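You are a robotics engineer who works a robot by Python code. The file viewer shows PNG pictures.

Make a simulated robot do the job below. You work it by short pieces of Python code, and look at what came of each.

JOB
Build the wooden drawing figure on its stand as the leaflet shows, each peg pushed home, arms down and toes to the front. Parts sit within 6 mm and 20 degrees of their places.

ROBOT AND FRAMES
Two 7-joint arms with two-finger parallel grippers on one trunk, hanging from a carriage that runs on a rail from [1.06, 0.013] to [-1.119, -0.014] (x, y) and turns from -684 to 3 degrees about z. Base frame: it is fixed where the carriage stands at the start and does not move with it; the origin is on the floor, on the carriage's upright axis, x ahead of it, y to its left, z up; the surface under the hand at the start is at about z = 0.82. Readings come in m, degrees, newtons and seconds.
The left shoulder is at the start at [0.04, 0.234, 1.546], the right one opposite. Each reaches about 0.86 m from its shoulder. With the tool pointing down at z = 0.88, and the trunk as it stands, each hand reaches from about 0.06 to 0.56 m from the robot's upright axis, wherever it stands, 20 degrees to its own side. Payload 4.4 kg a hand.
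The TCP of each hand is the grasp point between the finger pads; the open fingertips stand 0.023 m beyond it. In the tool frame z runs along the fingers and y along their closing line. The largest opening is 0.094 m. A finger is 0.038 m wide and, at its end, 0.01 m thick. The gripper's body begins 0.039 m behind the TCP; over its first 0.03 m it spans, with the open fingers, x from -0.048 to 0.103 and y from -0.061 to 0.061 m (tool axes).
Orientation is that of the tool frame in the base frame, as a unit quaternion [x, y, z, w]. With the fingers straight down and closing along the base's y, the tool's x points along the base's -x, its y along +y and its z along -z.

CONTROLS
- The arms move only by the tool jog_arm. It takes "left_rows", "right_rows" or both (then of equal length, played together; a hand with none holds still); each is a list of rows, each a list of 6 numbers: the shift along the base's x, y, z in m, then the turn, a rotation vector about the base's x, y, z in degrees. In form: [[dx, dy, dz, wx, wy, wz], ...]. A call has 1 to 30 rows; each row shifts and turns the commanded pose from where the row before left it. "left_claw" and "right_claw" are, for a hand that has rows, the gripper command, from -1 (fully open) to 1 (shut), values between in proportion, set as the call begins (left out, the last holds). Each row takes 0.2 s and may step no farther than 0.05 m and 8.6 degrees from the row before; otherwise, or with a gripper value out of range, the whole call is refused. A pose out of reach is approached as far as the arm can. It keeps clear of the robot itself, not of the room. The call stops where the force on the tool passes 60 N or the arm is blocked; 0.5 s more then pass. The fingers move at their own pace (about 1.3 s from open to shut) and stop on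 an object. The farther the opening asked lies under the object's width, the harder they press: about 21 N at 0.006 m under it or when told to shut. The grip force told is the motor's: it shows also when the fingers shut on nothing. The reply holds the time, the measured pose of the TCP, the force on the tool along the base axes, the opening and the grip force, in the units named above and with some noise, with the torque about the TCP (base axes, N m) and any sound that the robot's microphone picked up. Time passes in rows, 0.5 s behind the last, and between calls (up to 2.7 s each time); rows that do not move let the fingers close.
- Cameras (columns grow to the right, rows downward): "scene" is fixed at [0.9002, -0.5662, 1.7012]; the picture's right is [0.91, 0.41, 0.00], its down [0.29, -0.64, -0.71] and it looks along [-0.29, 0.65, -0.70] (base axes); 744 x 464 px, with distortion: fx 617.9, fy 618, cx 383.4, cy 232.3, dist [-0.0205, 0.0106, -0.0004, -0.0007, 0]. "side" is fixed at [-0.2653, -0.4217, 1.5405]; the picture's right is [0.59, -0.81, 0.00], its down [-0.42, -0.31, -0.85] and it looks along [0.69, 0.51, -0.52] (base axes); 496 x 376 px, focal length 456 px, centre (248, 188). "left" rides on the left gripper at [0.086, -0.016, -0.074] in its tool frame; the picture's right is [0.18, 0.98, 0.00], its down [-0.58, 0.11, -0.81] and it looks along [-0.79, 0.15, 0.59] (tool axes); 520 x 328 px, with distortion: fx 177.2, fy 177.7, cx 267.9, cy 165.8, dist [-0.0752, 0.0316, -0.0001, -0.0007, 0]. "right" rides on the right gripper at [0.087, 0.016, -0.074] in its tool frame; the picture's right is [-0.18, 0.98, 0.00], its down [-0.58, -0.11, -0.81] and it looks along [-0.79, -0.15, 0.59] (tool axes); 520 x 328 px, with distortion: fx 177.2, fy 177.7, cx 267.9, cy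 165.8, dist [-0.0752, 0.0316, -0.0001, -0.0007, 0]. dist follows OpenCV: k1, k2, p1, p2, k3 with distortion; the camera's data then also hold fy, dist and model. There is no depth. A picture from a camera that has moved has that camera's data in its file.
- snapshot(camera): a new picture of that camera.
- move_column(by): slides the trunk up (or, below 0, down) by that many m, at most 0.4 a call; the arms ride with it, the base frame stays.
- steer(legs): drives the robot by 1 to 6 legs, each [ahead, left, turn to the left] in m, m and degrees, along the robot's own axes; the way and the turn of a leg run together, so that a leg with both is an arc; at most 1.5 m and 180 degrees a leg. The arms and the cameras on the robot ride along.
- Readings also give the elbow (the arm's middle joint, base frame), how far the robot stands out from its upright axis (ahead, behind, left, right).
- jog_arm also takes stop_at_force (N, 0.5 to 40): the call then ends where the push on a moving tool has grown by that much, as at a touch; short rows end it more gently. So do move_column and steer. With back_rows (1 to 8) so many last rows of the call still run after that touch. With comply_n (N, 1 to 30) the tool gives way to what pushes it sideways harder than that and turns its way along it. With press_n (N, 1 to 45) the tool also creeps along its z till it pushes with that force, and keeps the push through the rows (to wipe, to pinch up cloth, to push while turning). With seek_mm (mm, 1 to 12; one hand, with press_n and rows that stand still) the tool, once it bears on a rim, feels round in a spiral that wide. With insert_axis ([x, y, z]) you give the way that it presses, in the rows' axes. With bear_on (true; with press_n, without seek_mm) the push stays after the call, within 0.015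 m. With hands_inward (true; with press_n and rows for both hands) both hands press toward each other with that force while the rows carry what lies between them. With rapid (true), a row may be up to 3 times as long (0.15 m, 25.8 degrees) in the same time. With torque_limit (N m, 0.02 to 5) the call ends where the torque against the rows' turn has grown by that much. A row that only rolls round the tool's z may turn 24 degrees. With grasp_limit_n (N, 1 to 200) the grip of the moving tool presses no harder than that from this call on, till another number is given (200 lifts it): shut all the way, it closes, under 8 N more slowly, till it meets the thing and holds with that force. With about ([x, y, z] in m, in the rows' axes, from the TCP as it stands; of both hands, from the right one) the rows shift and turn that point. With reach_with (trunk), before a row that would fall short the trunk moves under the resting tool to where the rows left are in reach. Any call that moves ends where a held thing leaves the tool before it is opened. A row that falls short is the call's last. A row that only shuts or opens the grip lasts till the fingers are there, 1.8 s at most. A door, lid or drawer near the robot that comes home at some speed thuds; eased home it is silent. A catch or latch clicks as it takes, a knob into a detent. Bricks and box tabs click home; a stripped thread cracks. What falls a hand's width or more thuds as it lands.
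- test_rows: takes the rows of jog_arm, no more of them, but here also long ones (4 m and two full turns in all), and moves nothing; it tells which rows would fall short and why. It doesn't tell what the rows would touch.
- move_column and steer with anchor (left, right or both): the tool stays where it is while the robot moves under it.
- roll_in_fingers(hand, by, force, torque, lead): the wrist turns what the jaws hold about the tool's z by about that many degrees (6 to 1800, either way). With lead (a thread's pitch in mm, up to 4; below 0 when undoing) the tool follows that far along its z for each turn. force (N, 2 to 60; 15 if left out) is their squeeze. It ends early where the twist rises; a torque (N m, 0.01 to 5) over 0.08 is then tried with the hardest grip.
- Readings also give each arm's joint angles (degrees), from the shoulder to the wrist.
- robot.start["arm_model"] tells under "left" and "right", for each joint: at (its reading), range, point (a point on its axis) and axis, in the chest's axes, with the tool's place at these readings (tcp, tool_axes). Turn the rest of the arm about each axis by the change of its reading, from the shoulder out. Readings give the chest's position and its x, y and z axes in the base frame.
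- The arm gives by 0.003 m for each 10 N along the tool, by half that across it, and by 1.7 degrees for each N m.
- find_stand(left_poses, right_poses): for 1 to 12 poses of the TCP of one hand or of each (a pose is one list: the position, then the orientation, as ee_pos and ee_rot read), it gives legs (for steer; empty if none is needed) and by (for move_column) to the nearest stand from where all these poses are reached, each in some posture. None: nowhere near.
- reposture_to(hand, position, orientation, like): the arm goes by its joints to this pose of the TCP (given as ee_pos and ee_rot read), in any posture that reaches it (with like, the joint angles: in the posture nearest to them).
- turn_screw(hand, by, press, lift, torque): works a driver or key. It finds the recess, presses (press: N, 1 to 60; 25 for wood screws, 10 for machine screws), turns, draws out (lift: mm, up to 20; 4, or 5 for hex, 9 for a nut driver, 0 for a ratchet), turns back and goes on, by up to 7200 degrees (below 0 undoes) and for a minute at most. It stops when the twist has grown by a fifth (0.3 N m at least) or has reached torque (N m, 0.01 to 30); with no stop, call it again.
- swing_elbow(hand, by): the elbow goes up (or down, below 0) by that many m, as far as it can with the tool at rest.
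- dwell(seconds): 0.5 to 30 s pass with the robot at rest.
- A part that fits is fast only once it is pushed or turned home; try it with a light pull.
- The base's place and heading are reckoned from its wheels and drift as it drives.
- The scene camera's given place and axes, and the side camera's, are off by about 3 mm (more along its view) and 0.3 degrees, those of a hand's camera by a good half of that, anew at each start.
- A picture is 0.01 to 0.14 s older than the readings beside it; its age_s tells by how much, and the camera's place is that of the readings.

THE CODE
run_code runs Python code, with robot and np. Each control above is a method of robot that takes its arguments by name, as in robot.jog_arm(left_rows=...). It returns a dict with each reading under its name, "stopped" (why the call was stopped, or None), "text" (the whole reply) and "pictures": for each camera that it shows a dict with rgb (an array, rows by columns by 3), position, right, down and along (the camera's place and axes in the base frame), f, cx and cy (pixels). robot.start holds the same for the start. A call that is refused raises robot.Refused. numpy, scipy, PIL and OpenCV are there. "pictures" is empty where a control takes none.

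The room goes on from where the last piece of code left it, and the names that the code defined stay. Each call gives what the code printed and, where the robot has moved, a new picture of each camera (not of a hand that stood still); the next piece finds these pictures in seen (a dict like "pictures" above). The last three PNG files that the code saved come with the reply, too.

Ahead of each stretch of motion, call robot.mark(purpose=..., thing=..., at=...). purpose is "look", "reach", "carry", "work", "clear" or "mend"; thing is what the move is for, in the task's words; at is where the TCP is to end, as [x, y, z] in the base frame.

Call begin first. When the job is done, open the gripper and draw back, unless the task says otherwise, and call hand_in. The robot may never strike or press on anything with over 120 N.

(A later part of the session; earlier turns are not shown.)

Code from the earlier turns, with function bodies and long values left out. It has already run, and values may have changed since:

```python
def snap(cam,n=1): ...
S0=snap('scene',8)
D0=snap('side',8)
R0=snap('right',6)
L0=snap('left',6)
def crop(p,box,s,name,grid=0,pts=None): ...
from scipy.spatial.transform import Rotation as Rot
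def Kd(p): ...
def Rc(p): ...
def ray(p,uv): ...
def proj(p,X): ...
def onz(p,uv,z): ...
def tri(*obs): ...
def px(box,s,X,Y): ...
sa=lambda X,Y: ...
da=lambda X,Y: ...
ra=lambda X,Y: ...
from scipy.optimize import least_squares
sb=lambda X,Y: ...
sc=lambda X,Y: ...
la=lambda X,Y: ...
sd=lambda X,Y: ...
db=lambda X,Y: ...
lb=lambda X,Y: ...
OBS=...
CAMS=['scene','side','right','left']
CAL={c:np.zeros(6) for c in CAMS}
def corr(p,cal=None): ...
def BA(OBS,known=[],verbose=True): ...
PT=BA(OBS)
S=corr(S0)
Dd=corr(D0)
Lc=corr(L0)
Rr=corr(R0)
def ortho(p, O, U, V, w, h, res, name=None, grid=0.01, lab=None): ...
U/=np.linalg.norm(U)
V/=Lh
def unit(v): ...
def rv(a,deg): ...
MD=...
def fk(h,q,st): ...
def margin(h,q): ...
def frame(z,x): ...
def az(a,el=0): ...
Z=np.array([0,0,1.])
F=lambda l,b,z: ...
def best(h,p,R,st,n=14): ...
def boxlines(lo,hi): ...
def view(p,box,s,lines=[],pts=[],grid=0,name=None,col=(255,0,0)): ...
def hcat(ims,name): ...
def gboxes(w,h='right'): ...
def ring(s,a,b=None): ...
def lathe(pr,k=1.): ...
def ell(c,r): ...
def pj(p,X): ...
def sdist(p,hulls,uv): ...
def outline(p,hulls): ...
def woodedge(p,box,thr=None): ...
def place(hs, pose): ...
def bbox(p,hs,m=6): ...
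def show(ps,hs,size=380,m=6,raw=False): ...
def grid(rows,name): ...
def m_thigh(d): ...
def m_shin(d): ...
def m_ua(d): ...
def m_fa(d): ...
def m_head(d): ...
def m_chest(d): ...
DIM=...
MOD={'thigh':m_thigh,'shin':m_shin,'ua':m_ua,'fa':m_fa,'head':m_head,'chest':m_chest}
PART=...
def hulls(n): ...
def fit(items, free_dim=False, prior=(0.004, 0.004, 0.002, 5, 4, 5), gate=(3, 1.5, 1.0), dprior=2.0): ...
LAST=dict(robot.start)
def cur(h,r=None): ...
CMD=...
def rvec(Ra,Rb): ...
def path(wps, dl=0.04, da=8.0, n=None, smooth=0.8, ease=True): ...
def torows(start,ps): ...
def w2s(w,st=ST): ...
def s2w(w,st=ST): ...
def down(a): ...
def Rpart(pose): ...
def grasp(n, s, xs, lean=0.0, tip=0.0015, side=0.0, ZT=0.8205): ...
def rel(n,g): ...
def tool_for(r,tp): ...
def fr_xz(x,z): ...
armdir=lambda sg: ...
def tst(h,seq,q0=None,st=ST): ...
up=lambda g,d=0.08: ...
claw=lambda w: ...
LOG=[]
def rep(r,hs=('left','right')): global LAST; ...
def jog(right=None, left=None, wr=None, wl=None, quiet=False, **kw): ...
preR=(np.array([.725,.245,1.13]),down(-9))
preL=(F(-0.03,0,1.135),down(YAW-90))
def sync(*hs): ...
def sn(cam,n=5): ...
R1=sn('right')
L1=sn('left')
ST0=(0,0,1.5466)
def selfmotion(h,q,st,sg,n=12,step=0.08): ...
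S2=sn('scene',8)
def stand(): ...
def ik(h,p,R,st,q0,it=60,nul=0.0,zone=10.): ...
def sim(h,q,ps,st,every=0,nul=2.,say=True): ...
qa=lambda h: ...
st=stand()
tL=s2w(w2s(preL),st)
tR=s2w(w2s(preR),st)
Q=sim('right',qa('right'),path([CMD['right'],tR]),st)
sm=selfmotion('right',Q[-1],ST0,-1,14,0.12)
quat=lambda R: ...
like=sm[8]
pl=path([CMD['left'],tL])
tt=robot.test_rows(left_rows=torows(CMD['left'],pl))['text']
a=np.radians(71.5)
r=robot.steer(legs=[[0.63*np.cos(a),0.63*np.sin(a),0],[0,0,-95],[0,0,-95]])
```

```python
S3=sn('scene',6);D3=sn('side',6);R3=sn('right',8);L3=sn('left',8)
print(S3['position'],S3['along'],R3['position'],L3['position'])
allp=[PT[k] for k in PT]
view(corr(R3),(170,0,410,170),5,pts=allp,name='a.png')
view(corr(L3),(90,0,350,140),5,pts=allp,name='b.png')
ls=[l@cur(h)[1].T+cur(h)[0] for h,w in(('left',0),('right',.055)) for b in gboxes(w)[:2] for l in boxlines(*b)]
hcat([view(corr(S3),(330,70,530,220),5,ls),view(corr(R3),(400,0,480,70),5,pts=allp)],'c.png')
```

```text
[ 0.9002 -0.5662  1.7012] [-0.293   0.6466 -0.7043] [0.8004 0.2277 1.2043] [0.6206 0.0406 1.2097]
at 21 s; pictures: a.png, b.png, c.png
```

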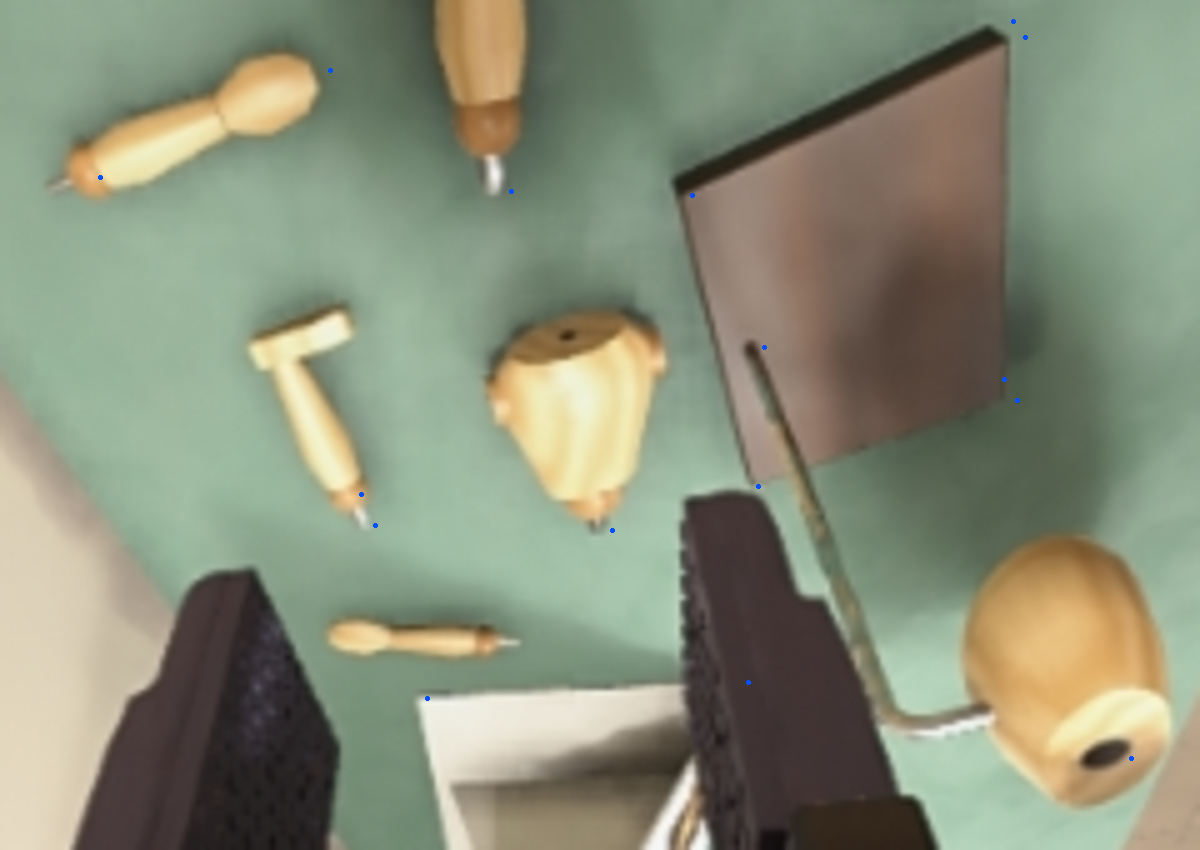

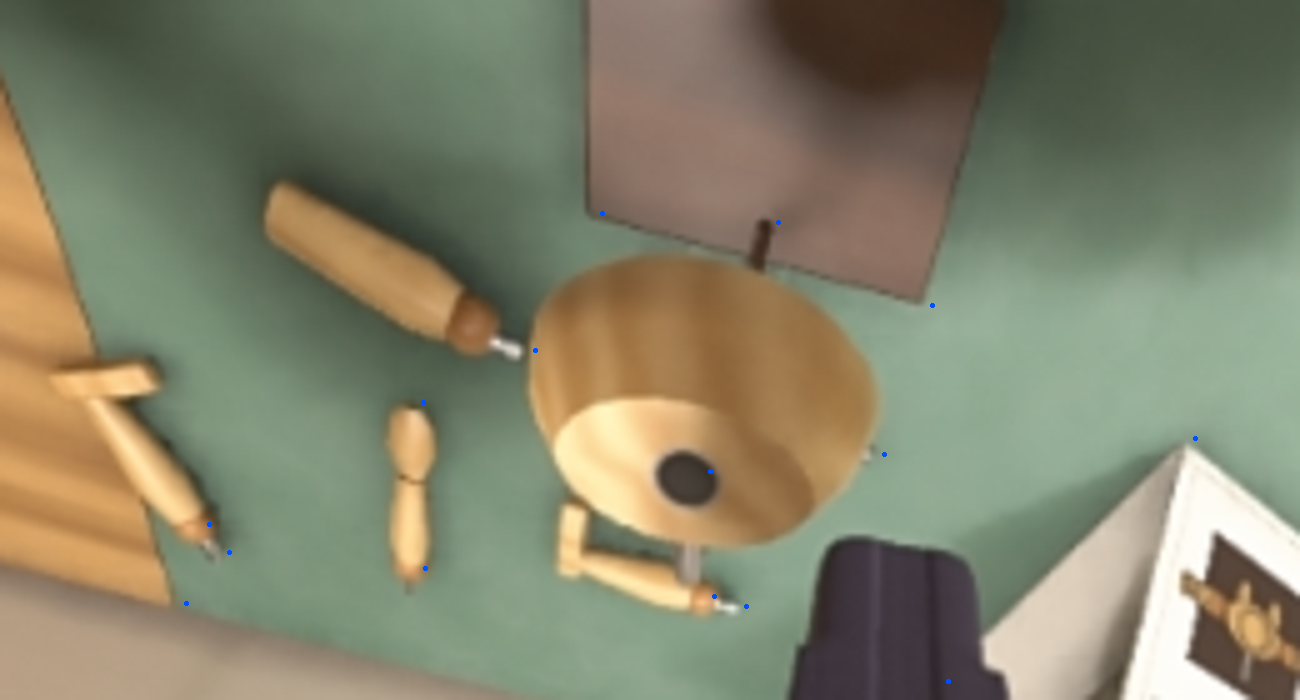

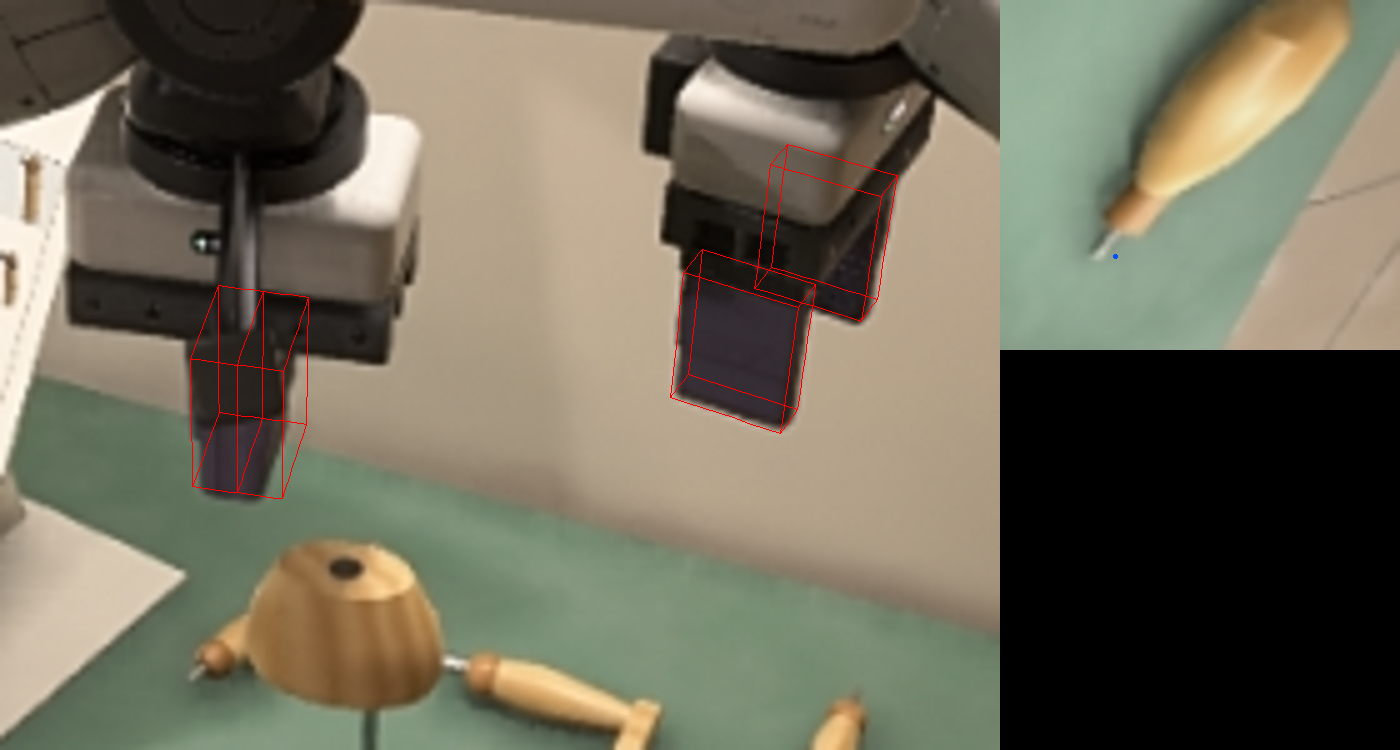

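```python
rb=lambda X,Y:(R3,px((170,0),5,X,Y)); lc=lambda X,Y:(L3,px((90,0),5,X,Y))
add={'hole':[rb(1106,753),lc(688,478)],'BRt':[rb(679,196),lc(589,214)],'FRt':[rb(1009,45)],'FRb':[rb(992,27)],'FLt':[rb(1003,400)],'BLt':[rb(752,487),lc(922,303)],'rod':[rb(751,346),lc(765,224)],
'thBp':[rb(494,192),lc(521,353)],'thBb':[rb(488,124),lc(472,326),sb(182,408),da(417,405)],'fa2b':[rb(90,172),lc(409,567)],'fa2t':[rb(317,80),lc(409,406)],'sh1b':[rb(349,496),lc(704,600)],'sh1p':[rb(364,524),lc(737,609)],
'chp':[rb(597,531)],'lfFoot':[rb(417,697)],'hdp':[(R3,px((400,0),5,97,258))],'fa1b':[rb(488,641),sa(199,254)],'fa1p':[rb(518,643),sa(161,286)],'fa1t':[rb(329,636),la(1061,190)],'neck':[rb(569,336),sa(582,548)],
'sh2b':[lc(196,526)],'sh2p':[lc(217,556)],'mat':[lc(173,607)],'lfBR':[lc(1189,442)]}
for k,v in add.items(): OBS[k]=OBS.get(k,[])+v
for p in(R0,L0,R1,L1): p['old']=True
for h,prs in(('right',[(R0,robot.start),(R1,LOG[0]),(R3,LOG[-1])]),('left',[(L0,robot.start),(L1,LOG[0]),(L3,LOG[-1])])):
    for p,r in prs:
        t,R=cur(h,r); print(h,R.T@(p['position']-t),R.T@p['right'],R.T@p['along'])
print(Rc(R0)@frame(-Z,[-1,0,0]),Rc(L0)@frame(-Z,[-1,0,0]))
hcat([view(corr(R1),(260,0,520,130),5,pts=allp)],'a.png')
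hcat([view(corr(L1),(90,20,280,200),6,pts=allp)],'b.png')
```

```text
right [ 0.0864  0.0166 -0.0752] [-0.1844  0.9828  0.0006] [-0.7914 -0.1488  0.5928]
right [ 0.0866  0.019  -0.0755] [-0.1855  0.9827 -0.0016] [-0.7928 -0.1485  0.5912]
right [ 0.0883  0.0156 -0.0744] [-0.1863  0.9825  0.0009] [-0.7936 -0.1511  0.5893]
left [ 0.0864 -0.0169 -0.0741] [ 0.1861  0.9825 -0.0023] [-0.7933  0.1516  0.5898]
left [ 0.0867 -0.0166 -0.0737] [ 0.187   0.9824 -0.0025] [-0.7936  0.1525  0.5889]
left [ 0.0876 -0.0167 -0.0751] [0.1831 0.983  0.0001] [-0.7928  0.1475  0.5914]
[[-0.1844  0.9829  0.0006]
 [-0.5827 -0.1088 -0.8053]
 [-0.7915 -0.1488  0.5928]] [[ 0.1841  0.9829 -0.0007]
 [-0.5817  0.1083 -0.8062]
 [-0.7923  0.1488  0.5917]]
at 21 s; pictures: a.png, b.png
```

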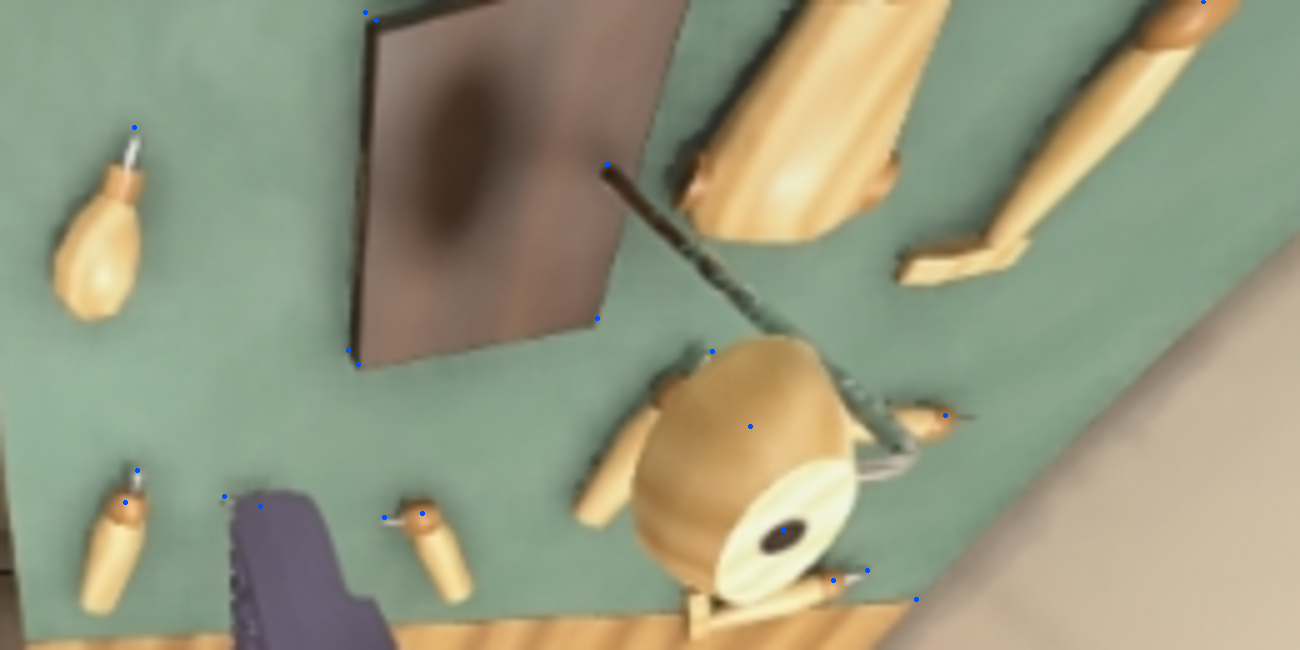

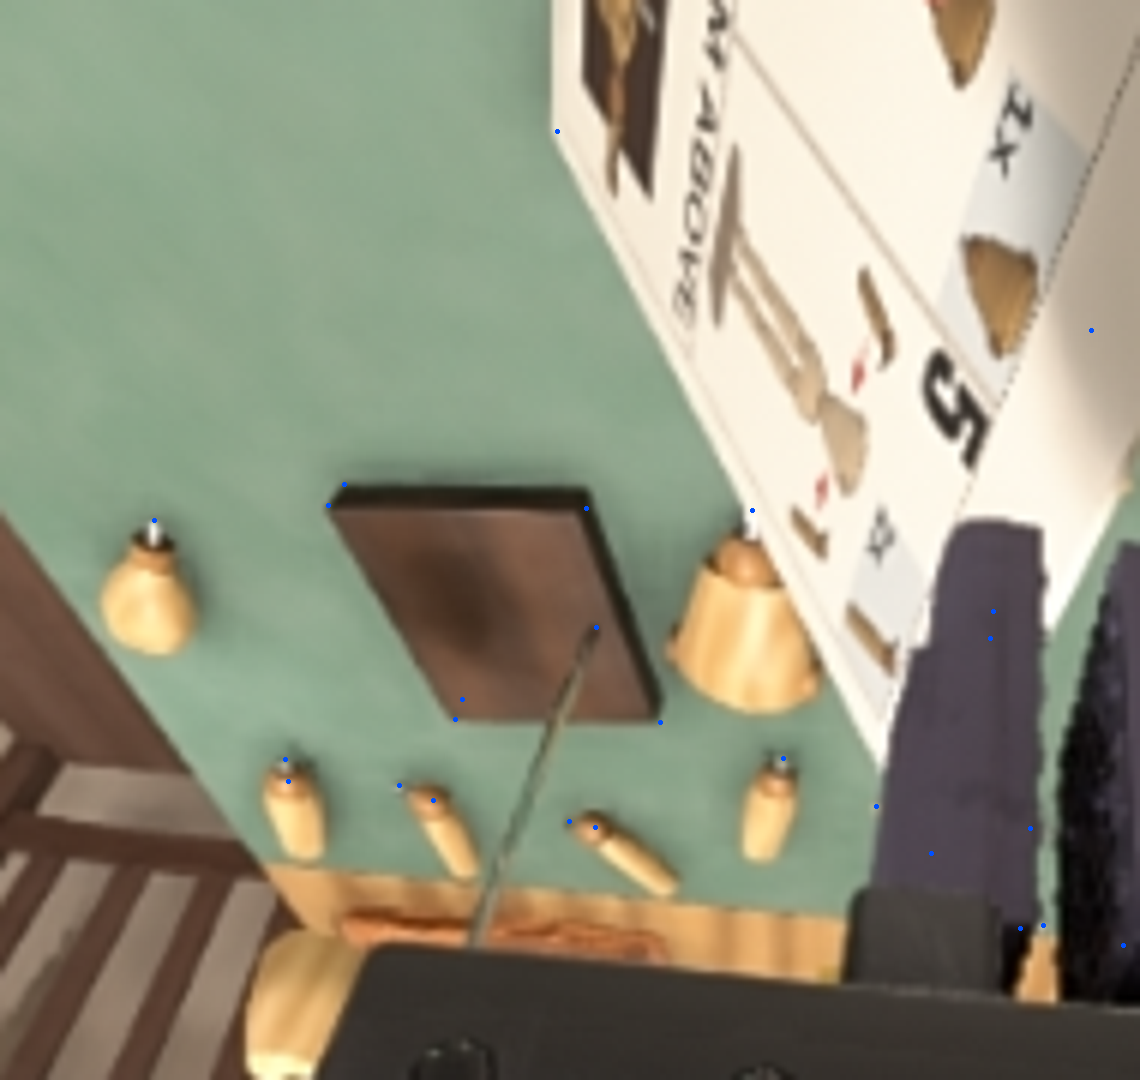

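```python
rc=lambda X,Y:(R1,px((260,0),5,X,Y)); ld=lambda X,Y:(L1,px((90,20),6,X,Y))
add={'hole':[rc(783,536)],'FRt':[rc(358,371),ld(452,721)],'BRt':[rc(596,325),ld(659,722)],'FLt':[rc(380,33),ld(330,507)],'FLb':[rc(367,23),ld(344,485)],'BLt':[ld(586,510)],'rod':[rc(607,170),ld(594,630)],'hdp':[rc(136,136),ld(154,521)],
'thAb':[rc(126,507)],'thAp':[rc(138,474)],'ua1b':[rc(421,517),ld(592,826)],'ua1p':[rc(384,522)],'fa2b':[rc(944,419)],'sh2b':[rc(831,583)],'chp':[ld(750,512)],'lfBR':[ld(553,139)]}
for k,v in add.items(): OBS[k]=OBS.get(k,[])+v
R1['sg']=L1['sg']=3.
MOUNT={'right':(np.array([.087,.016,-.0744]),frame([-.7925,-.1492,.5913],[-.1851,.9827,0])),'left':(np.array([.0864,-.0163,-.0743]),frame([-.7925,.1492,.5913],[.1851,.9827,0]))}
def tcp_of(p):
    t,M=MOUNT[p['cam']]; R=Rc(p).T@M.T; return p['position']-R@t,R
def toolcam(p):
    t,M=MOUNT[p['cam']]; q=dict(p); q['position']=t; q['right'],q['down'],q['along']=M.T; q['old']=False; q['tool']=True; q.pop('dp',None); return q
RT,LT=toolcam(R0),toolcam(L0)
KN=[(RT,px((100,60),3.5,*u),X,1.2) for u,X in(((334,205),(.019,-.047,.023)),((839,123),(.019,.047,.023)),((413,327),(-.019,-.047,.023)),((817,272),(-.019,.047,.023)))]
KN+=[(RT,rb(*u)[1],X,1.2) for u,X in(((253,569),(.019,-.0275,.023)),((685,497),(.019,.0275,.023)),((340,745),(-.019,-.0275,.023)))]
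KN+=[(LT,lc(913,545)[1],(.019,0,.023),1.2)]+[(LT,lb(*u)[1],X,1.2) for u,X in(((581,293),(.019,-.047,.023)),((1016,363),(.019,.047,.023)),((951,463),(-.019,.047,.023)))]
CAL['drift']=np.zeros(3)
def corr(p,cal=None,dp=None):
    cal=cal or CAL; d=cal[p['cam']]+(p.get('dp',0) if dp is None else dp); R=Rc(p); q=dict(p); q.pop('_R',None)
    t=np.array(p['position'])+R.T@d[:3]; M=R.T@Rot.from_rotvec(d[3:]).as_matrix()
    if p.get('old') or p['cam'] in('scene','side'):
        e=cal['drift']; W=rv(Z,np.degrees(e[2])); c=np.array([.635,.008,0]); t=W@(t-c)+c+[e[0],e[1],0]; M=W@M
    q['position']=t; q['right'],q['down'],q['along']=M.T; return q
def BA(OBS,known=[],verbose=True,extra=None):
    names=list(OBS); pics={id(p):p for n in names for p,_ in OBS[n] if p['cam'] in('left','right')}; ids=list(pics); o=28+6*len(ids)
    X0=np.concatenate([CAL[c] for c in CAMS]+[CAL['drift'],[.8205]]+[pics[i].get('dp',np.zeros(6)) for i in ids]+[tri(*[(corr(p),uv) for p,uv in OBS[n]])[0] for n in names])
    by={}
    for j,n in enumerate(names):
        for p,uv in OBS[n]: by.setdefault(id(p),[p,[],[]]); by[id(p)][1].append(j); by[id(p)][2].append(uv)
    def res(x,det=False):
        cal={c:x[6*i:6*i+6] for i,c in enumerate(CAMS)}; cal['drift']=x[24:27]; r=[x[24:27]/[.01,.01,.03],[(x[27]-.82)/.003]]; D={n:[] for n in names}; X=x[o:].reshape(-1,3)
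        for c in CAMS: r.append(cal[c]/((1 if c in('scene','side') else 0.55)*np.array([.003,.003,.005,.0052,.0052,.0052])))
        dp={i:x[28+6*k:34+6*k] for k,i in enumerate(ids)}
        for i in ids: r.append(dp[i]/(pics[i].get('sg',1)*np.array([.0004]*3+[.0012]*3)))
        for i,(p,js,uv) in by.items():
            e=pj(corr(p,cal,dp.get(i,0)),X[js])-uv; r.append(e.ravel()/0.4)
            if det:
                for j,ee in zip(js,e): D[names[j]].append(p['cam'][:2]+'%.1f'%np.linalg.norm(ee))
        r.append([(X[j,2]-x[27])/0.001 for j,n in enumerate(names) if n in('FLb','FRb','mat','lfBR','lfBL','lfFoot')])
        if extra: r.append(extra(dict(zip(names,X))))
        cc={}
        for j,(p,uv,Y,sg) in enumerate(known):
            if id(p) not in cc: cc[id(p)]=corr(p,cal,0)
            e=pj(cc[id(p)],np.array([Y]))[0]-uv; r.append(e/sg); D['k%d'%j]=np.round(e,1)
        return D if det else np.concatenate(r)
    s=least_squares(res,X0,x_scale=0.001,loss='soft_l1',f_scale=2)
    for i,c in enumerate(CAMS): CAL[c]=s.x[6*i:6*i+6]; print(c,CAL[c][:3]*1000,np.degrees(CAL[c][3:]))
    CAL['drift']=s.x[24:27]; print('drift',s.x[24:26]*1000,np.degrees(s.x[26]),'table',s.x[27])
    for k,i in enumerate(ids): pics[i]['dp']=s.x[28+6*k:34+6*k]; print('  ',pics[i]['cam'],np.round(pics[i]['dp'][:3]*1000,1),np.round(np.degrees(pics[i]['dp'][3:]),2))
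    PT={n:s.x[o+3*j:o+3+3*j] for j,n in enumerate(names)}; D=res(s.x,True)
    if verbose:
        for n in D: print(n,PT.get(n),D[n])
    return PT
PT=BA(OBS,KN)
```

```text
scene [1.1893 2.5174 0.9155] [ 0.4433  0.2052 -0.1146]
side [-0.8286  1.8192  6.2372] [0.1766 0.0683 0.1093]
right [0.4846 0.5007 2.1441] [-0.0936  0.0334  0.0098]
left [ 1.8088 -1.3125  1.5592] [-0.1193 -0.0156  0.0169]
drift [-0.3685  1.3456] -0.21550128425336165 table 0.8224041225771518
   right [ 0.1 -0.   0.3] [-0.05 -0.01  0.  ]
   right [ 0.1  0.1 -0.4] [ 0.04  0.03 -0.  ]
   left [ 0.1 -0.1  0.3] [0.   0.05 0.05]
   right [-0.4 -1.1  0. ] [0.07 0.   0.04]
   left [-0.1  0.1 -0.2] [-0.03 -0.05 -0.04]
   left [ 0.7 -0.1 -1.5] [-0.    0.02 -0.07]
hole [0.6164 0.1321 1.0715] ['sc0.3', 'si0.1', 'ri0.1', 'ri0.3', 'le0.1', 'ri0.2']
FLt [0.5605 0.0699 0.8381] ['sc0.4', 'si1.1', 'ri0.2', 'ri0.5', 'le0.2', 'le0.3']
FLb [0.5609 0.0694 0.8217] ['sc0.0', 'si0.2', 'ri0.2', 'le0.4', 'le0.2']
FRt [0.6868 0.0884 0.8393] ['sc0.3', 'si0.1', 'ri0.1', 'ri0.4', 'ri0.3', 'le0.1']
FRb [0.6876 0.0881 0.8226] ['sc0.4', 'si0.8', 'ri0.2']
BLt [0.5448 0.178  0.8371] ['sc0.4', 'si0.4', 'ri0.8', 'le0.4', 'le1.1', 'le0.6']
BRt [0.6715 0.1955 0.8381] ['sc0.1', 'si0.4', 'ri0.4', 'ri0.1', 'le0.0', 'ri0.2', 'le0.2']
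rod [0.6103 0.1735 0.8388] ['sc0.1', 'si0.1', 'ri0.3', 'le0.2', 'ri0.4', 'le0.3']
ua1b [0.7768 0.1435 0.8324] ['sc0.5', 'si0.1', 'ri0.1', 'ri0.2', 'le0.4']
ua1p [0.7834 0.1254 0.8255] ['sc0.1', 'si0.3', 'ri0.4', 'ri0.1']
ua2b [0.768  0.0526 0.8316] ['sc0.2', 'si0.2', 'ri0.5']
ua2p [0.764  0.0329 0.827 ] ['sc0.2', 'si0.4', 'ri0.2']
thAb [ 0.7583 -0.0225  0.8365] ['sc0.4', 'si0.3', 'ri0.1', 'ri0.2', 'le0.7']
thAp [ 0.739  -0.0165  0.8364] ['sc0.2', 'si0.3', 'ri0.3', 'ri0.2', 'le0.6']
thBp [0.6899 0.2589 0.837 ] ['sc0.3', 'si0.2', 'ri0.2', 'le0.2']
hdp [ 0.5897 -0.0181  0.8274] ['sc0.3', 'si0.2', 'ri0.1', 'ri0.2', 'le0.2', 'le0.1']
chp [0.5365 0.2489 0.8335] ['sc0.2', 'si0.1', 'ri0.5', 'le0.3']
sh1p [0.5714 0.3573 0.8357] ['si0.3', 'ri0.2', 'le0.3', 'le0.4']
sh1b [0.5883 0.3578 0.8357] ['sc0.3', 'si0.1', 'ri0.2', 'le0.1', 'le0.1']
sh2p [0.8271 0.4229 0.8363] ['sc0.3', 'si0.3', 'ri0.6', 'le0.3', 'le0.4']
sh2b [0.8344 0.4082 0.8352] ['sc0.3', 'si0.4', 'ri0.3', 'le0.1', 'ri0.4', 'le0.7']
fa2b [0.7341 0.3998 0.8311] ['sc0.5', 'si0.1', 'ri1.0', 'ri0.9', 'le0.9', 'ri0.4', 'le1.0']
fa2t [0.7363 0.3088 0.8253] ['sc0.5', 'si0.4', 'ri1.0', 'le0.5', 'le0.3']
mat [0.8645 0.4863 0.8219] ['sc0.3', 'si0.4', 'ri0.6', 'le0.3', 'le0.8']
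lfBR [0.4044 0.1885 0.8238] ['sc0.6', 'si0.8', 'le0.8', 'le0.1', 'le0.7']
lfBL [-0.0074  0.274   0.823 ] ['sc0.2', 'si0.3']
lfTR [0.4311 0.3356 1.0846] ['si0.0', 'le0.0']
lfFoot [0.441  0.3772 0.8219] ['sc0.0', 'ri0.2', 'le0.1']
thBb [0.7097 0.2557 0.8354] ['sc0.1', 'si0.1', 'ri0.1', 'le0.2']
fa1b [0.482  0.3211 0.8335] ['sc0.2', 'ri0.3']
fa1p [0.4764 0.3053 0.8321] ['sc0.1', 'ri0.2']
fa1t [0.5025 0.4082 0.8241] ['ri0.1', 'le0.1']
neck [0.6353 0.2437 0.8427] ['sc0.1', 'ri0.1']
k0 None [-0.3 -0.6]
k1 None [-1.  -0.4]
k2 None [-0.4  0.1]
k3 None [-0.7  1.1]
k4 None [ 1.3 -0.6]
k5 None [-0.7  0.1]
k6 None [1.7 1.6]
k7 None [-1.4 -0.2]
k8 None [ 1.1 -0.4]
k9 None [ 0.1 -0.8]
k10 None [-0.2  0.9]
at 21 s; pictures: none, as the robot has not moved
```

```python
def refresh():
    global S,Dd,Rr,Lc,R1c,L1c,R3c,L3c
    S,Dd,Rr,Lc,R1c,L1c,R3c,L3c=[corr(p) for p in(S0,D0,R0,L0,R1,L1,R3,L3)]
refresh()
O=np.array([.6162,.1324,0]);YAW=8.2;EL=az(YAW);EB=az(YAW+90)
for n in PART: PART[n][1][:3]+=[.0012,.003,.001]
PART['fa1'][1]=np.array([.4815,.3215,.832,76,-4,0])
def m_pel(d): return [lathe([(0,d[0]),(12,d[1]),(24,d[2]),(36,d[3]),(d[5],d[4])],d[6]/10),np.array([[15,0,40],[16,0,40],[15,1,40],[15,0,41],[14,-1,39.]])]
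MOD['pel']=m_pel;DIM['pel']=np.array([21,26,29.5,31,28,45,7.]);PART['pel']=['pel',np.array([.6164,.1321,1.0715,YAW+90,-90,0])]
VW={'thA':[S,Dd,Rr,R1c,L1c],'thB':[S,Dd,R3c,L3c,L1c],'sh1':[S,Dd,Lc,R3c,R1c],'sh2':[S,Dd,L3c],'ua1':[S,Dd,Rr,R1c,L1c],'ua2':[S,Dd,Rr,L1c],'fa1':[Lc,R3c],'fa2':[S,Dd,Lc,R3c,L3c],'head':[S,Dd,Rr,Lc,R1c,R3c],'chest':[S,Dd,R3c,R1c,L1c],'pel':[S,Rr,R1c,R3c,L3c]}
for g in(['thA','thB'],['sh1','sh2'],['ua1','ua2'],['fa1','fa2'],['head'],['chest']): fit({n:VW[n] for n in g},True,prior=(.002,.002,.0015,4,3,4),dprior=1.)
fit({'pel':VW['pel']},True,prior=(.0007,.0007,.0005,2,.01,.01),dprior=3,gate=(5,3,1.5,1))
grid([show(VW[n][:5],hulls(n),270) for n in('pel','thB','chest','head')],'a.png')
grid([show(VW[n][:5],hulls(n),270) for n in('sh1','sh2','fa1','fa2')],'b.png')
```

```text
thA [  0.7588  -0.0221   0.836  -14.6115  -3.7566  -6.8099]
thB [  0.7109   0.2554   0.8349 -10.8338  -3.8742  -3.2162]
thigh [11.4634 11.651  14.4526 12.6723 10.6452 71.0379] rms 0.32181779285765016
sh1 [ 0.5902  0.3577  0.8341  3.104  -5.559  -5.0688]
sh2 [  0.8364   0.4075   0.8349 -61.7725  -4.1157  -2.624 ]
shin [ 9.6542  9.0849 11.0127  9.0069  6.5701 73.0065] rms 0.3091251931961027
ua1 [ 0.7777  0.1433  0.8325 34.4501 -2.6163 17.1749]
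ua2 [ 0.7688  0.0521  0.8326  2.3779 -1.7469 15.9079]
ua [ 10.7989   8.9178  10.8349   9.9877   8.8992  66.0836 105.    ] rms 0.28736548361758085
fa1 [ 0.4794  0.3209  0.8312 74.3665 -4.262   7.5428]
fa2 [  0.7355   0.3993   0.8309 -89.3768  -4.0197   2.8537]
fa [ 7.7403  7.6985  8.6682  7.4911  6.2073 90.7266] rms 0.24185387195414515
head [  0.6011  -0.0221   0.8281 -22.4232  11.8471   4.9563]
head [ 8.2277 15.1914 18.6216 17.9137  9.8539 57.1428  7.7058] rms 0.37772090664896324
chest [ 0.5607  0.248   0.8342 -3.3463  7.1422  8.4277]
chest [14.7686 21.5844 28.     37.5973 24.9668 75.6912  5.4195 36.5131 58.1872] rms 0.40369742368463957
pel [  0.6167   0.1323   1.0711  98.6292 -89.9997  -0.    ]
pel [22.2689 26.     32.7083 33.1369 30.7898 41.8857  6.1372] rms 0.41120419174449624
at 21 s; pictures: a.png, b.png
```

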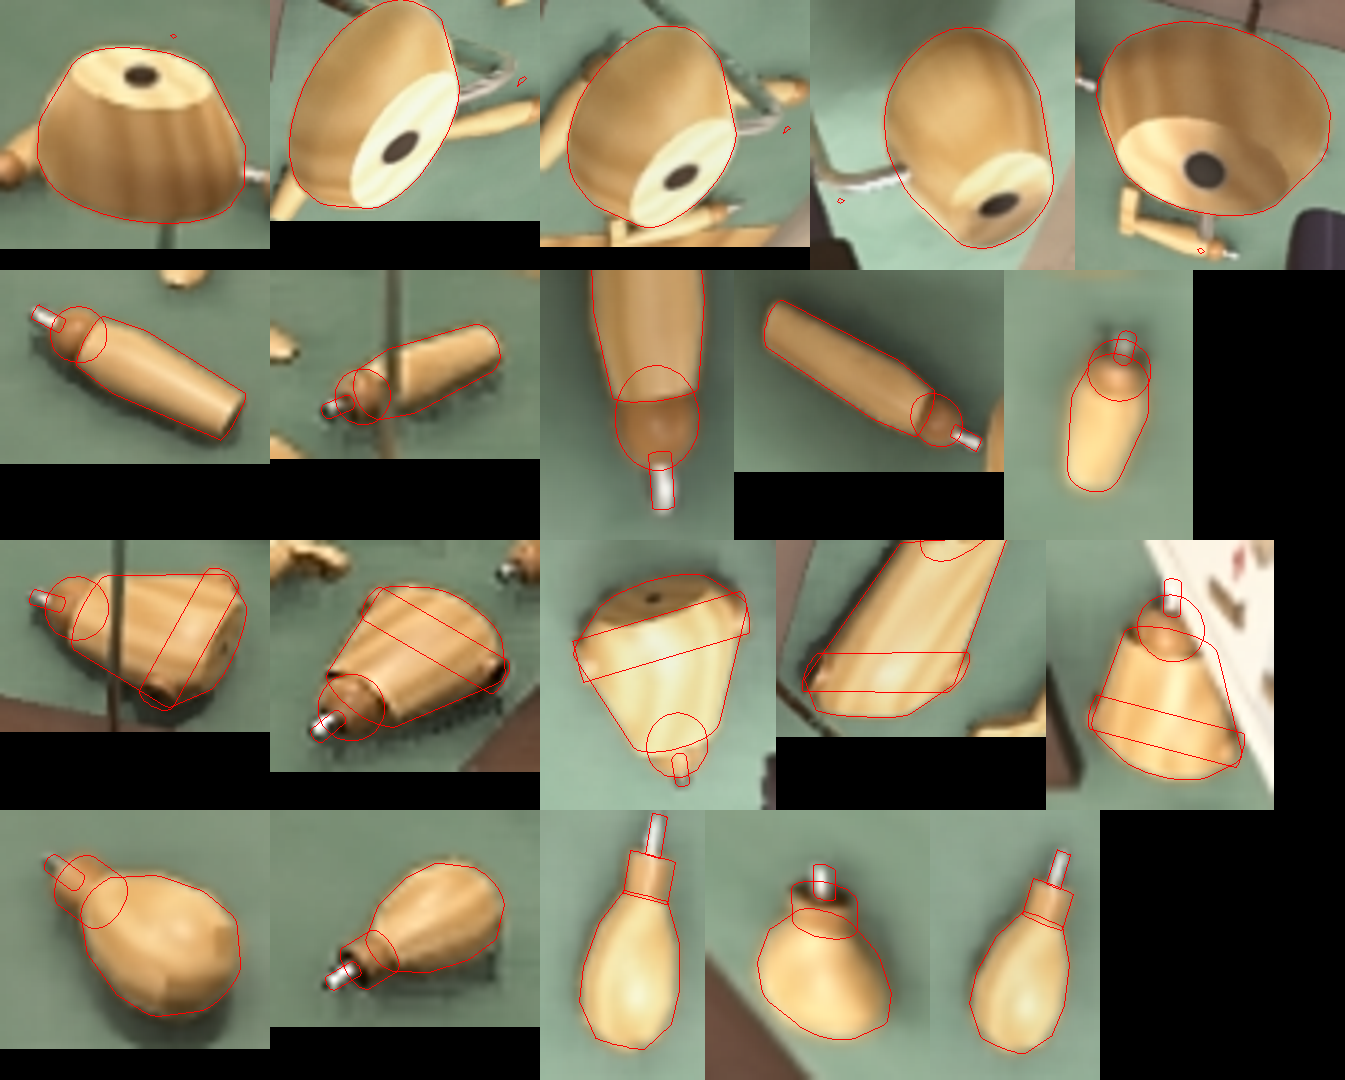

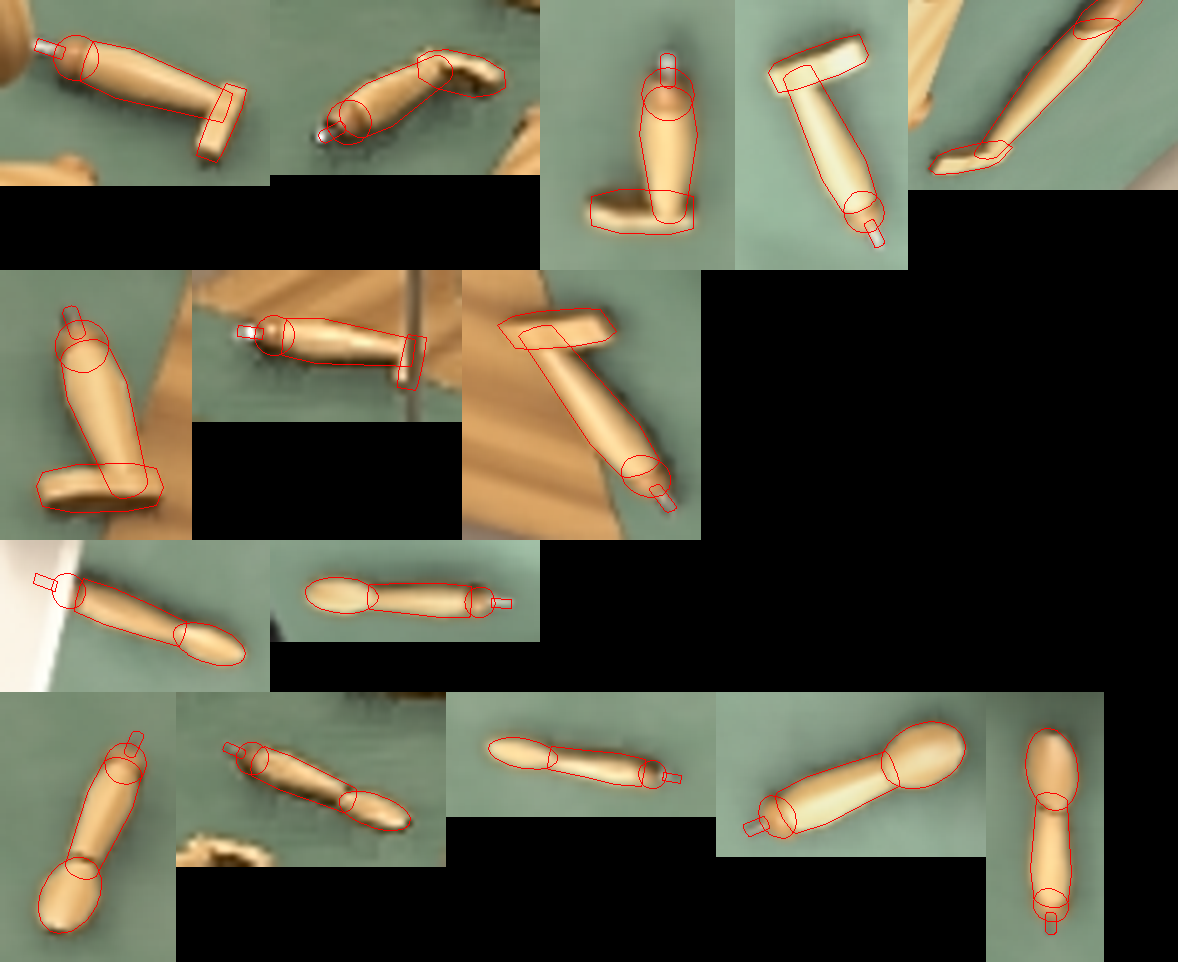

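```python
O=np.array([.6165,.1322,0]); ZP=1.0715
gB=grasp('thB',26,1,0,ZT=0.8215); print(gB)
HR=down(YAW-90)
pr_=path([CMD['right'],up(gB,0.04)]); pl=path([CMD['left'],(F(0,0,ZP+.035),HR),(F(0,0,ZP+.028),HR)],n=len(pr_))
sim('right',qa('right'),pr_,stand(),nul=0)
tt=robot.test_rows(left_rows=torows(CMD['left'],pl),right_rows=torows(CMD['right'],pr_))['text']; print(tt)
robot.mark(purpose='reach',thing='first thigh',at=gB[0].tolist())
r=jog(right=pr_,left=pl,wr=0.046)
R4=sn('right');L4=sn('left');S4=sn('scene')
print(tcp_of(R4)[0]-CMD['right'][0],tcp_of(L4)[0]-CMD['left'][0])
grid([show([corr(R4)],hulls('thB'),500,15,True)+show([corr(L4)],hulls('pel'),500,15)],'a.png')
```

```text
(array([0.7373, 0.2504, 0.8472]), array([[ 0.9799, -0.188 , -0.0664],
       [-0.1875, -0.9822,  0.0127],
       [-0.0676,  0.    , -0.9977]]))
right n 8 end [-10.  23. -44.  93.  11. -65. -23.] elbow [0.9903 0.0847 1.1953] min margin 7 err 0.0001
every row is in reach
time_s: 23.4
left_ee_pos: [0.6169, 0.1304, 1.1005]
left_ee_rot: [0.757, -0.653, 0.0, -0.001]
left_contact_force: [-0.2, 0.0, -0.7]
left_ft_torque: [0.0, -0.02, -0.02]
left_grip_width: 0.0
left_gripper_force: 16.6
left_joint angles: [7.4, 15.9, -81.7, 124.6, 10.0, -109.6, 81.2]
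left_elbow: [0.3143, 0.032, 1.1846]
right_ee_pos: [0.7372, 0.2508, 0.8884]
right_ee_rot: [0.995, -0.094, -0.035, -0.003]
right_contact_force: [0.2, -0.4, 0.3]
right_ft_torque: [0.02, 0.02, 0.03]
right_grip_width: 0.0463
right_gripper_force: 0.0
right_joint angles: [-10.2, 23.7, -44.6, 92.5, 11.3, -65.0, -22.2]
right_elbow: [0.9924, 0.0855, 1.1969]
left joints allow a turn about the tool's z of: [330.0, -140.0]
right joints allow a turn about the tool's z of: [120.0, -230.0]
trunk travel left (down, up): [-0.684, 0.086]
robot x, y, heading: [0.6368, 0.0095, 102.4]
stands out: [0.268, 0.094, 0.377, 0.447]
chest position: [0.6352, 0.0081, 1.546]
chest axes: [[-0.2173, 0.9761, 0.0001], [-0.9761, -0.2173, 0.0], [0.0, -0.0001, 1.0]]
stops so far: 1
right meas-cmd mm [-0.1076  0.4373  1.2364] deg [-0.0059  0.1556  0.0412]
left meas-cmd mm [ 0.4 -1.8  1. ] deg [ 0.0866 -0.075   0.2369]
[-0.0001  0.0018  0.0027] [ 0.0006 -0.0013  0.0011]
at 23 s; pictures: scene, right, left, side, a.png
```

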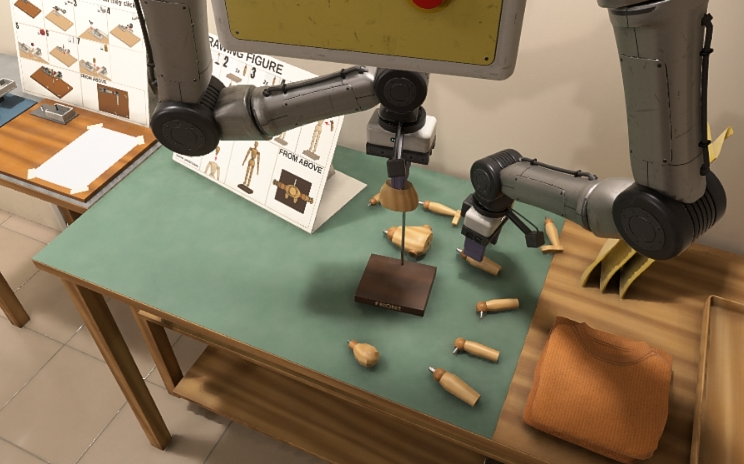

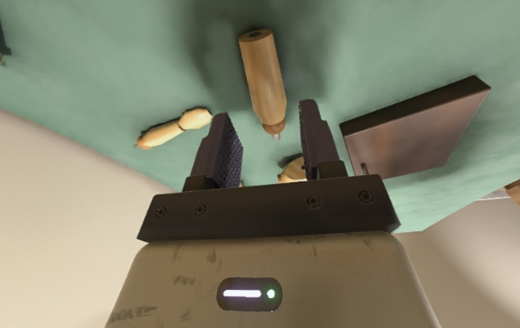

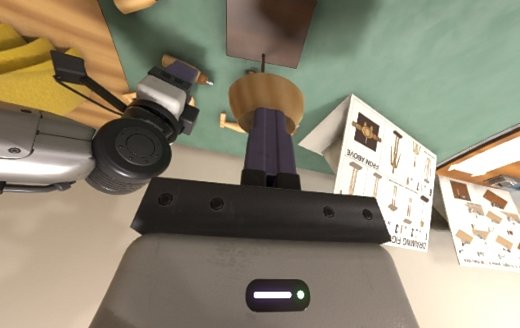

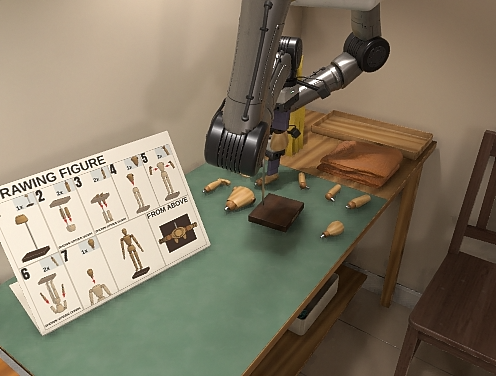

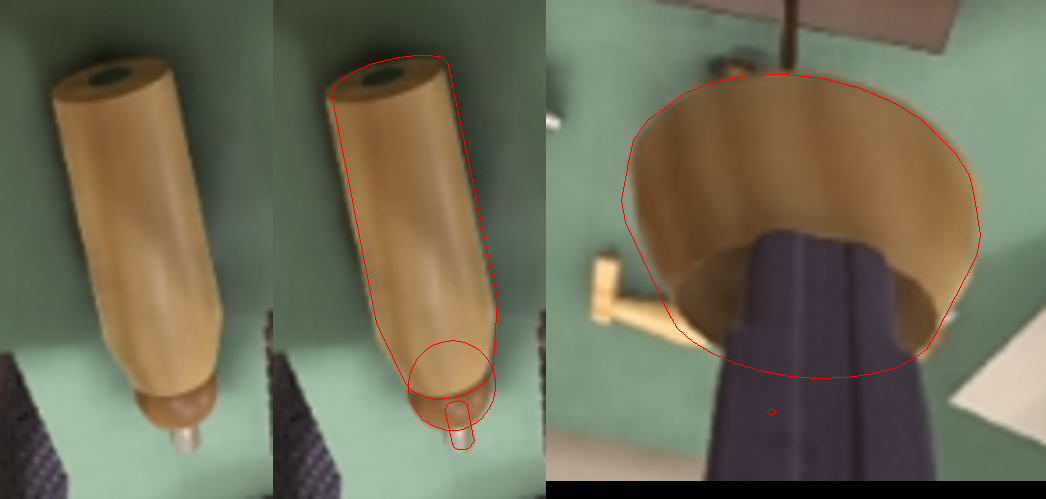

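```python
def resync(h,p=None,k=1.):
    a,A=cur(h)
    if p is not None:
        b,B=tcp_of(p); a=(a+b)/2; A=Rot.from_matrix([A,B]).mean().as_matrix()
    CMD[h]=(CMD[h][0]+k*(a-CMD[h][0]),Rot.from_rotvec(np.radians(k*rvec(CMD[h][1],A))).as_matrix()@CMD[h][1])
resync('right',R4);resync('left',L4)
def rep(r):
    global LAST
    LAST={**LAST,**{k:v for k,v in r.items() if k!='pictures'}}; LOG.append({k:v for k,v in r.items() if k!='pictures'})
    print('\n'.join(l for l in r['text'].split('\n') if not any(l.startswith(s) for s in('trunk travel','robot x','chest axes','left joints allow','right joints allow','left_ee_rot','right_ee_rot','stands out'))))
robot.mark(purpose='work',thing='stand (held down by the pelvis)',at=F(0,0,ZP+.023).tolist())
r=jog(left=[(F(0,0,ZP+.026),HR)]+[(F(0,0,ZP+.024),HR)]*3,press_n=25,bear_on=True)
robot.mark(purpose='reach',thing='first thigh',at=gB[0].tolist())
r=jog(right=path([CMD['right'],gB],dl=.02))
r=jog(right=[gB],wr=0)
R5=sn('right');L5=sn('left');S5=sn('scene')
print(tcp_of(R5)[0]-CMD['right'][0],tcp_of(L5)[0])
grid([show([corr(R5)],hulls('thB'),500,15,True)+show([corr(S5)],hulls('pel'),400,15)],'a.png')
```

```text
time_s: 24.4
left_ee_pos: [0.6174, 0.1318, 1.0932]
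left_contact_force: [-4.2, -3.2, 24.8]
left_mean force: [-3.32, -3.62, 29.74]
left_still pressing with: 25
left_ft_torque: [0.05, 0.07, 0.05]
left_grip_width: 0.0
left_gripper_force: 16.5
left_joint angles: [7.3, 16.0, -81.6, 123.7, 10.1, -108.7, 80.4]
left_elbow: [0.3163, 0.029, 1.1813]
right_ee_pos: [0.7375, 0.2503, 0.8882]
right_contact_force: [-0.6, 0.0, -0.2]
right_mean force: [-0.3, -0.18, -0.21]
right_ft_torque: [0.02, -0.01, -0.02]
right_grip_width: 0.0463
right_gripper_force: 0.1
right_joint angles: [-10.1, 23.7, -44.6, 92.5, 11.3, -64.9, -22.2]
right_elbow: [0.9924, 0.0855, 1.1969]
chest position: [0.6348, 0.008, 1.546]
stops so far: 1
left meas-cmd mm [ 0.9 -0.4 -2.3] deg [ 0.075   0.0866 -0.1731]
time_s: 26.2
left_ee_pos: [0.6174, 0.1318, 1.0932]
left_contact_force: [-3.8, -2.8, 24.1]
left_still pressing with: 25
left_ft_torque: [0.03, 0.09, 0.04]
left_grip_width: 0.0
left_gripper_force: 16.4
left_joint angles: [7.3, 16.0, -81.5, 123.8, 10.1, -108.7, 80.4]
left_elbow: [0.3163, 0.029, 1.1813]
right_ee_pos: [0.7384, 0.2487, 0.846]
right_contact_force: [0.6, 0.2, -0.1]
right_ft_torque: [0.01, -0.05, 0.0]
right_grip_width: 0.0463
right_gripper_force: 0.0
right_joint angles: [-8.4, 21.0, -45.3, 82.4, 11.2, -58.0, -23.6]
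right_elbow: [0.9738, 0.0934, 1.1883]
chest position: [0.6349, 0.008, 1.546]
stops so far: 1
right meas-cmd mm [ 1.0924 -1.6627 -1.1636] deg [-0.0059  0.1556  0.0412]
time_s: 27.7
left_ee_pos: [0.6174, 0.1318, 1.0932]
left_contact_force: [-2.9, -3.9, 25.3]
left_mean force: [-3.44, -2.87, 24.79]
left_still pressing with: 25
left_ft_torque: [0.06, 0.07, 0.04]
left_grip_width: 0.0
left_gripper_force: 16.8
left_joint angles: [7.3, 16.0, -81.5, 123.8, 10.1, -108.7, 80.4]
left_elbow: [0.3163, 0.029, 1.1813]
right_ee_pos: [0.7382, 0.2486, 0.8464]
right_contact_force: [0.5, 0.3, 0.5]
right_mean force: [-0.12, -0.07, 0.26]
right_ft_torque: [-0.02, 0.0, 0.02]
right_grip_width: 0.0269
right_gripper_force: 21.2
right_joint angles: [-8.5, 21.1, -45.3, 82.5, 11.2, -58.0, -23.6]
right_elbow: [0.9754, 0.0939, 1.1871]
chest position: [0.6349, 0.008, 1.546]
stops so far: 1
right meas-cmd mm [ 0.8924 -1.7627 -0.7636] deg [0.0049 0.2696 0.0416]
[ 0.001  -0.0004 -0.0009] [0.6158 0.1321 1.0958]
at 28 s; pictures: scene, right, left, side, a.png
```

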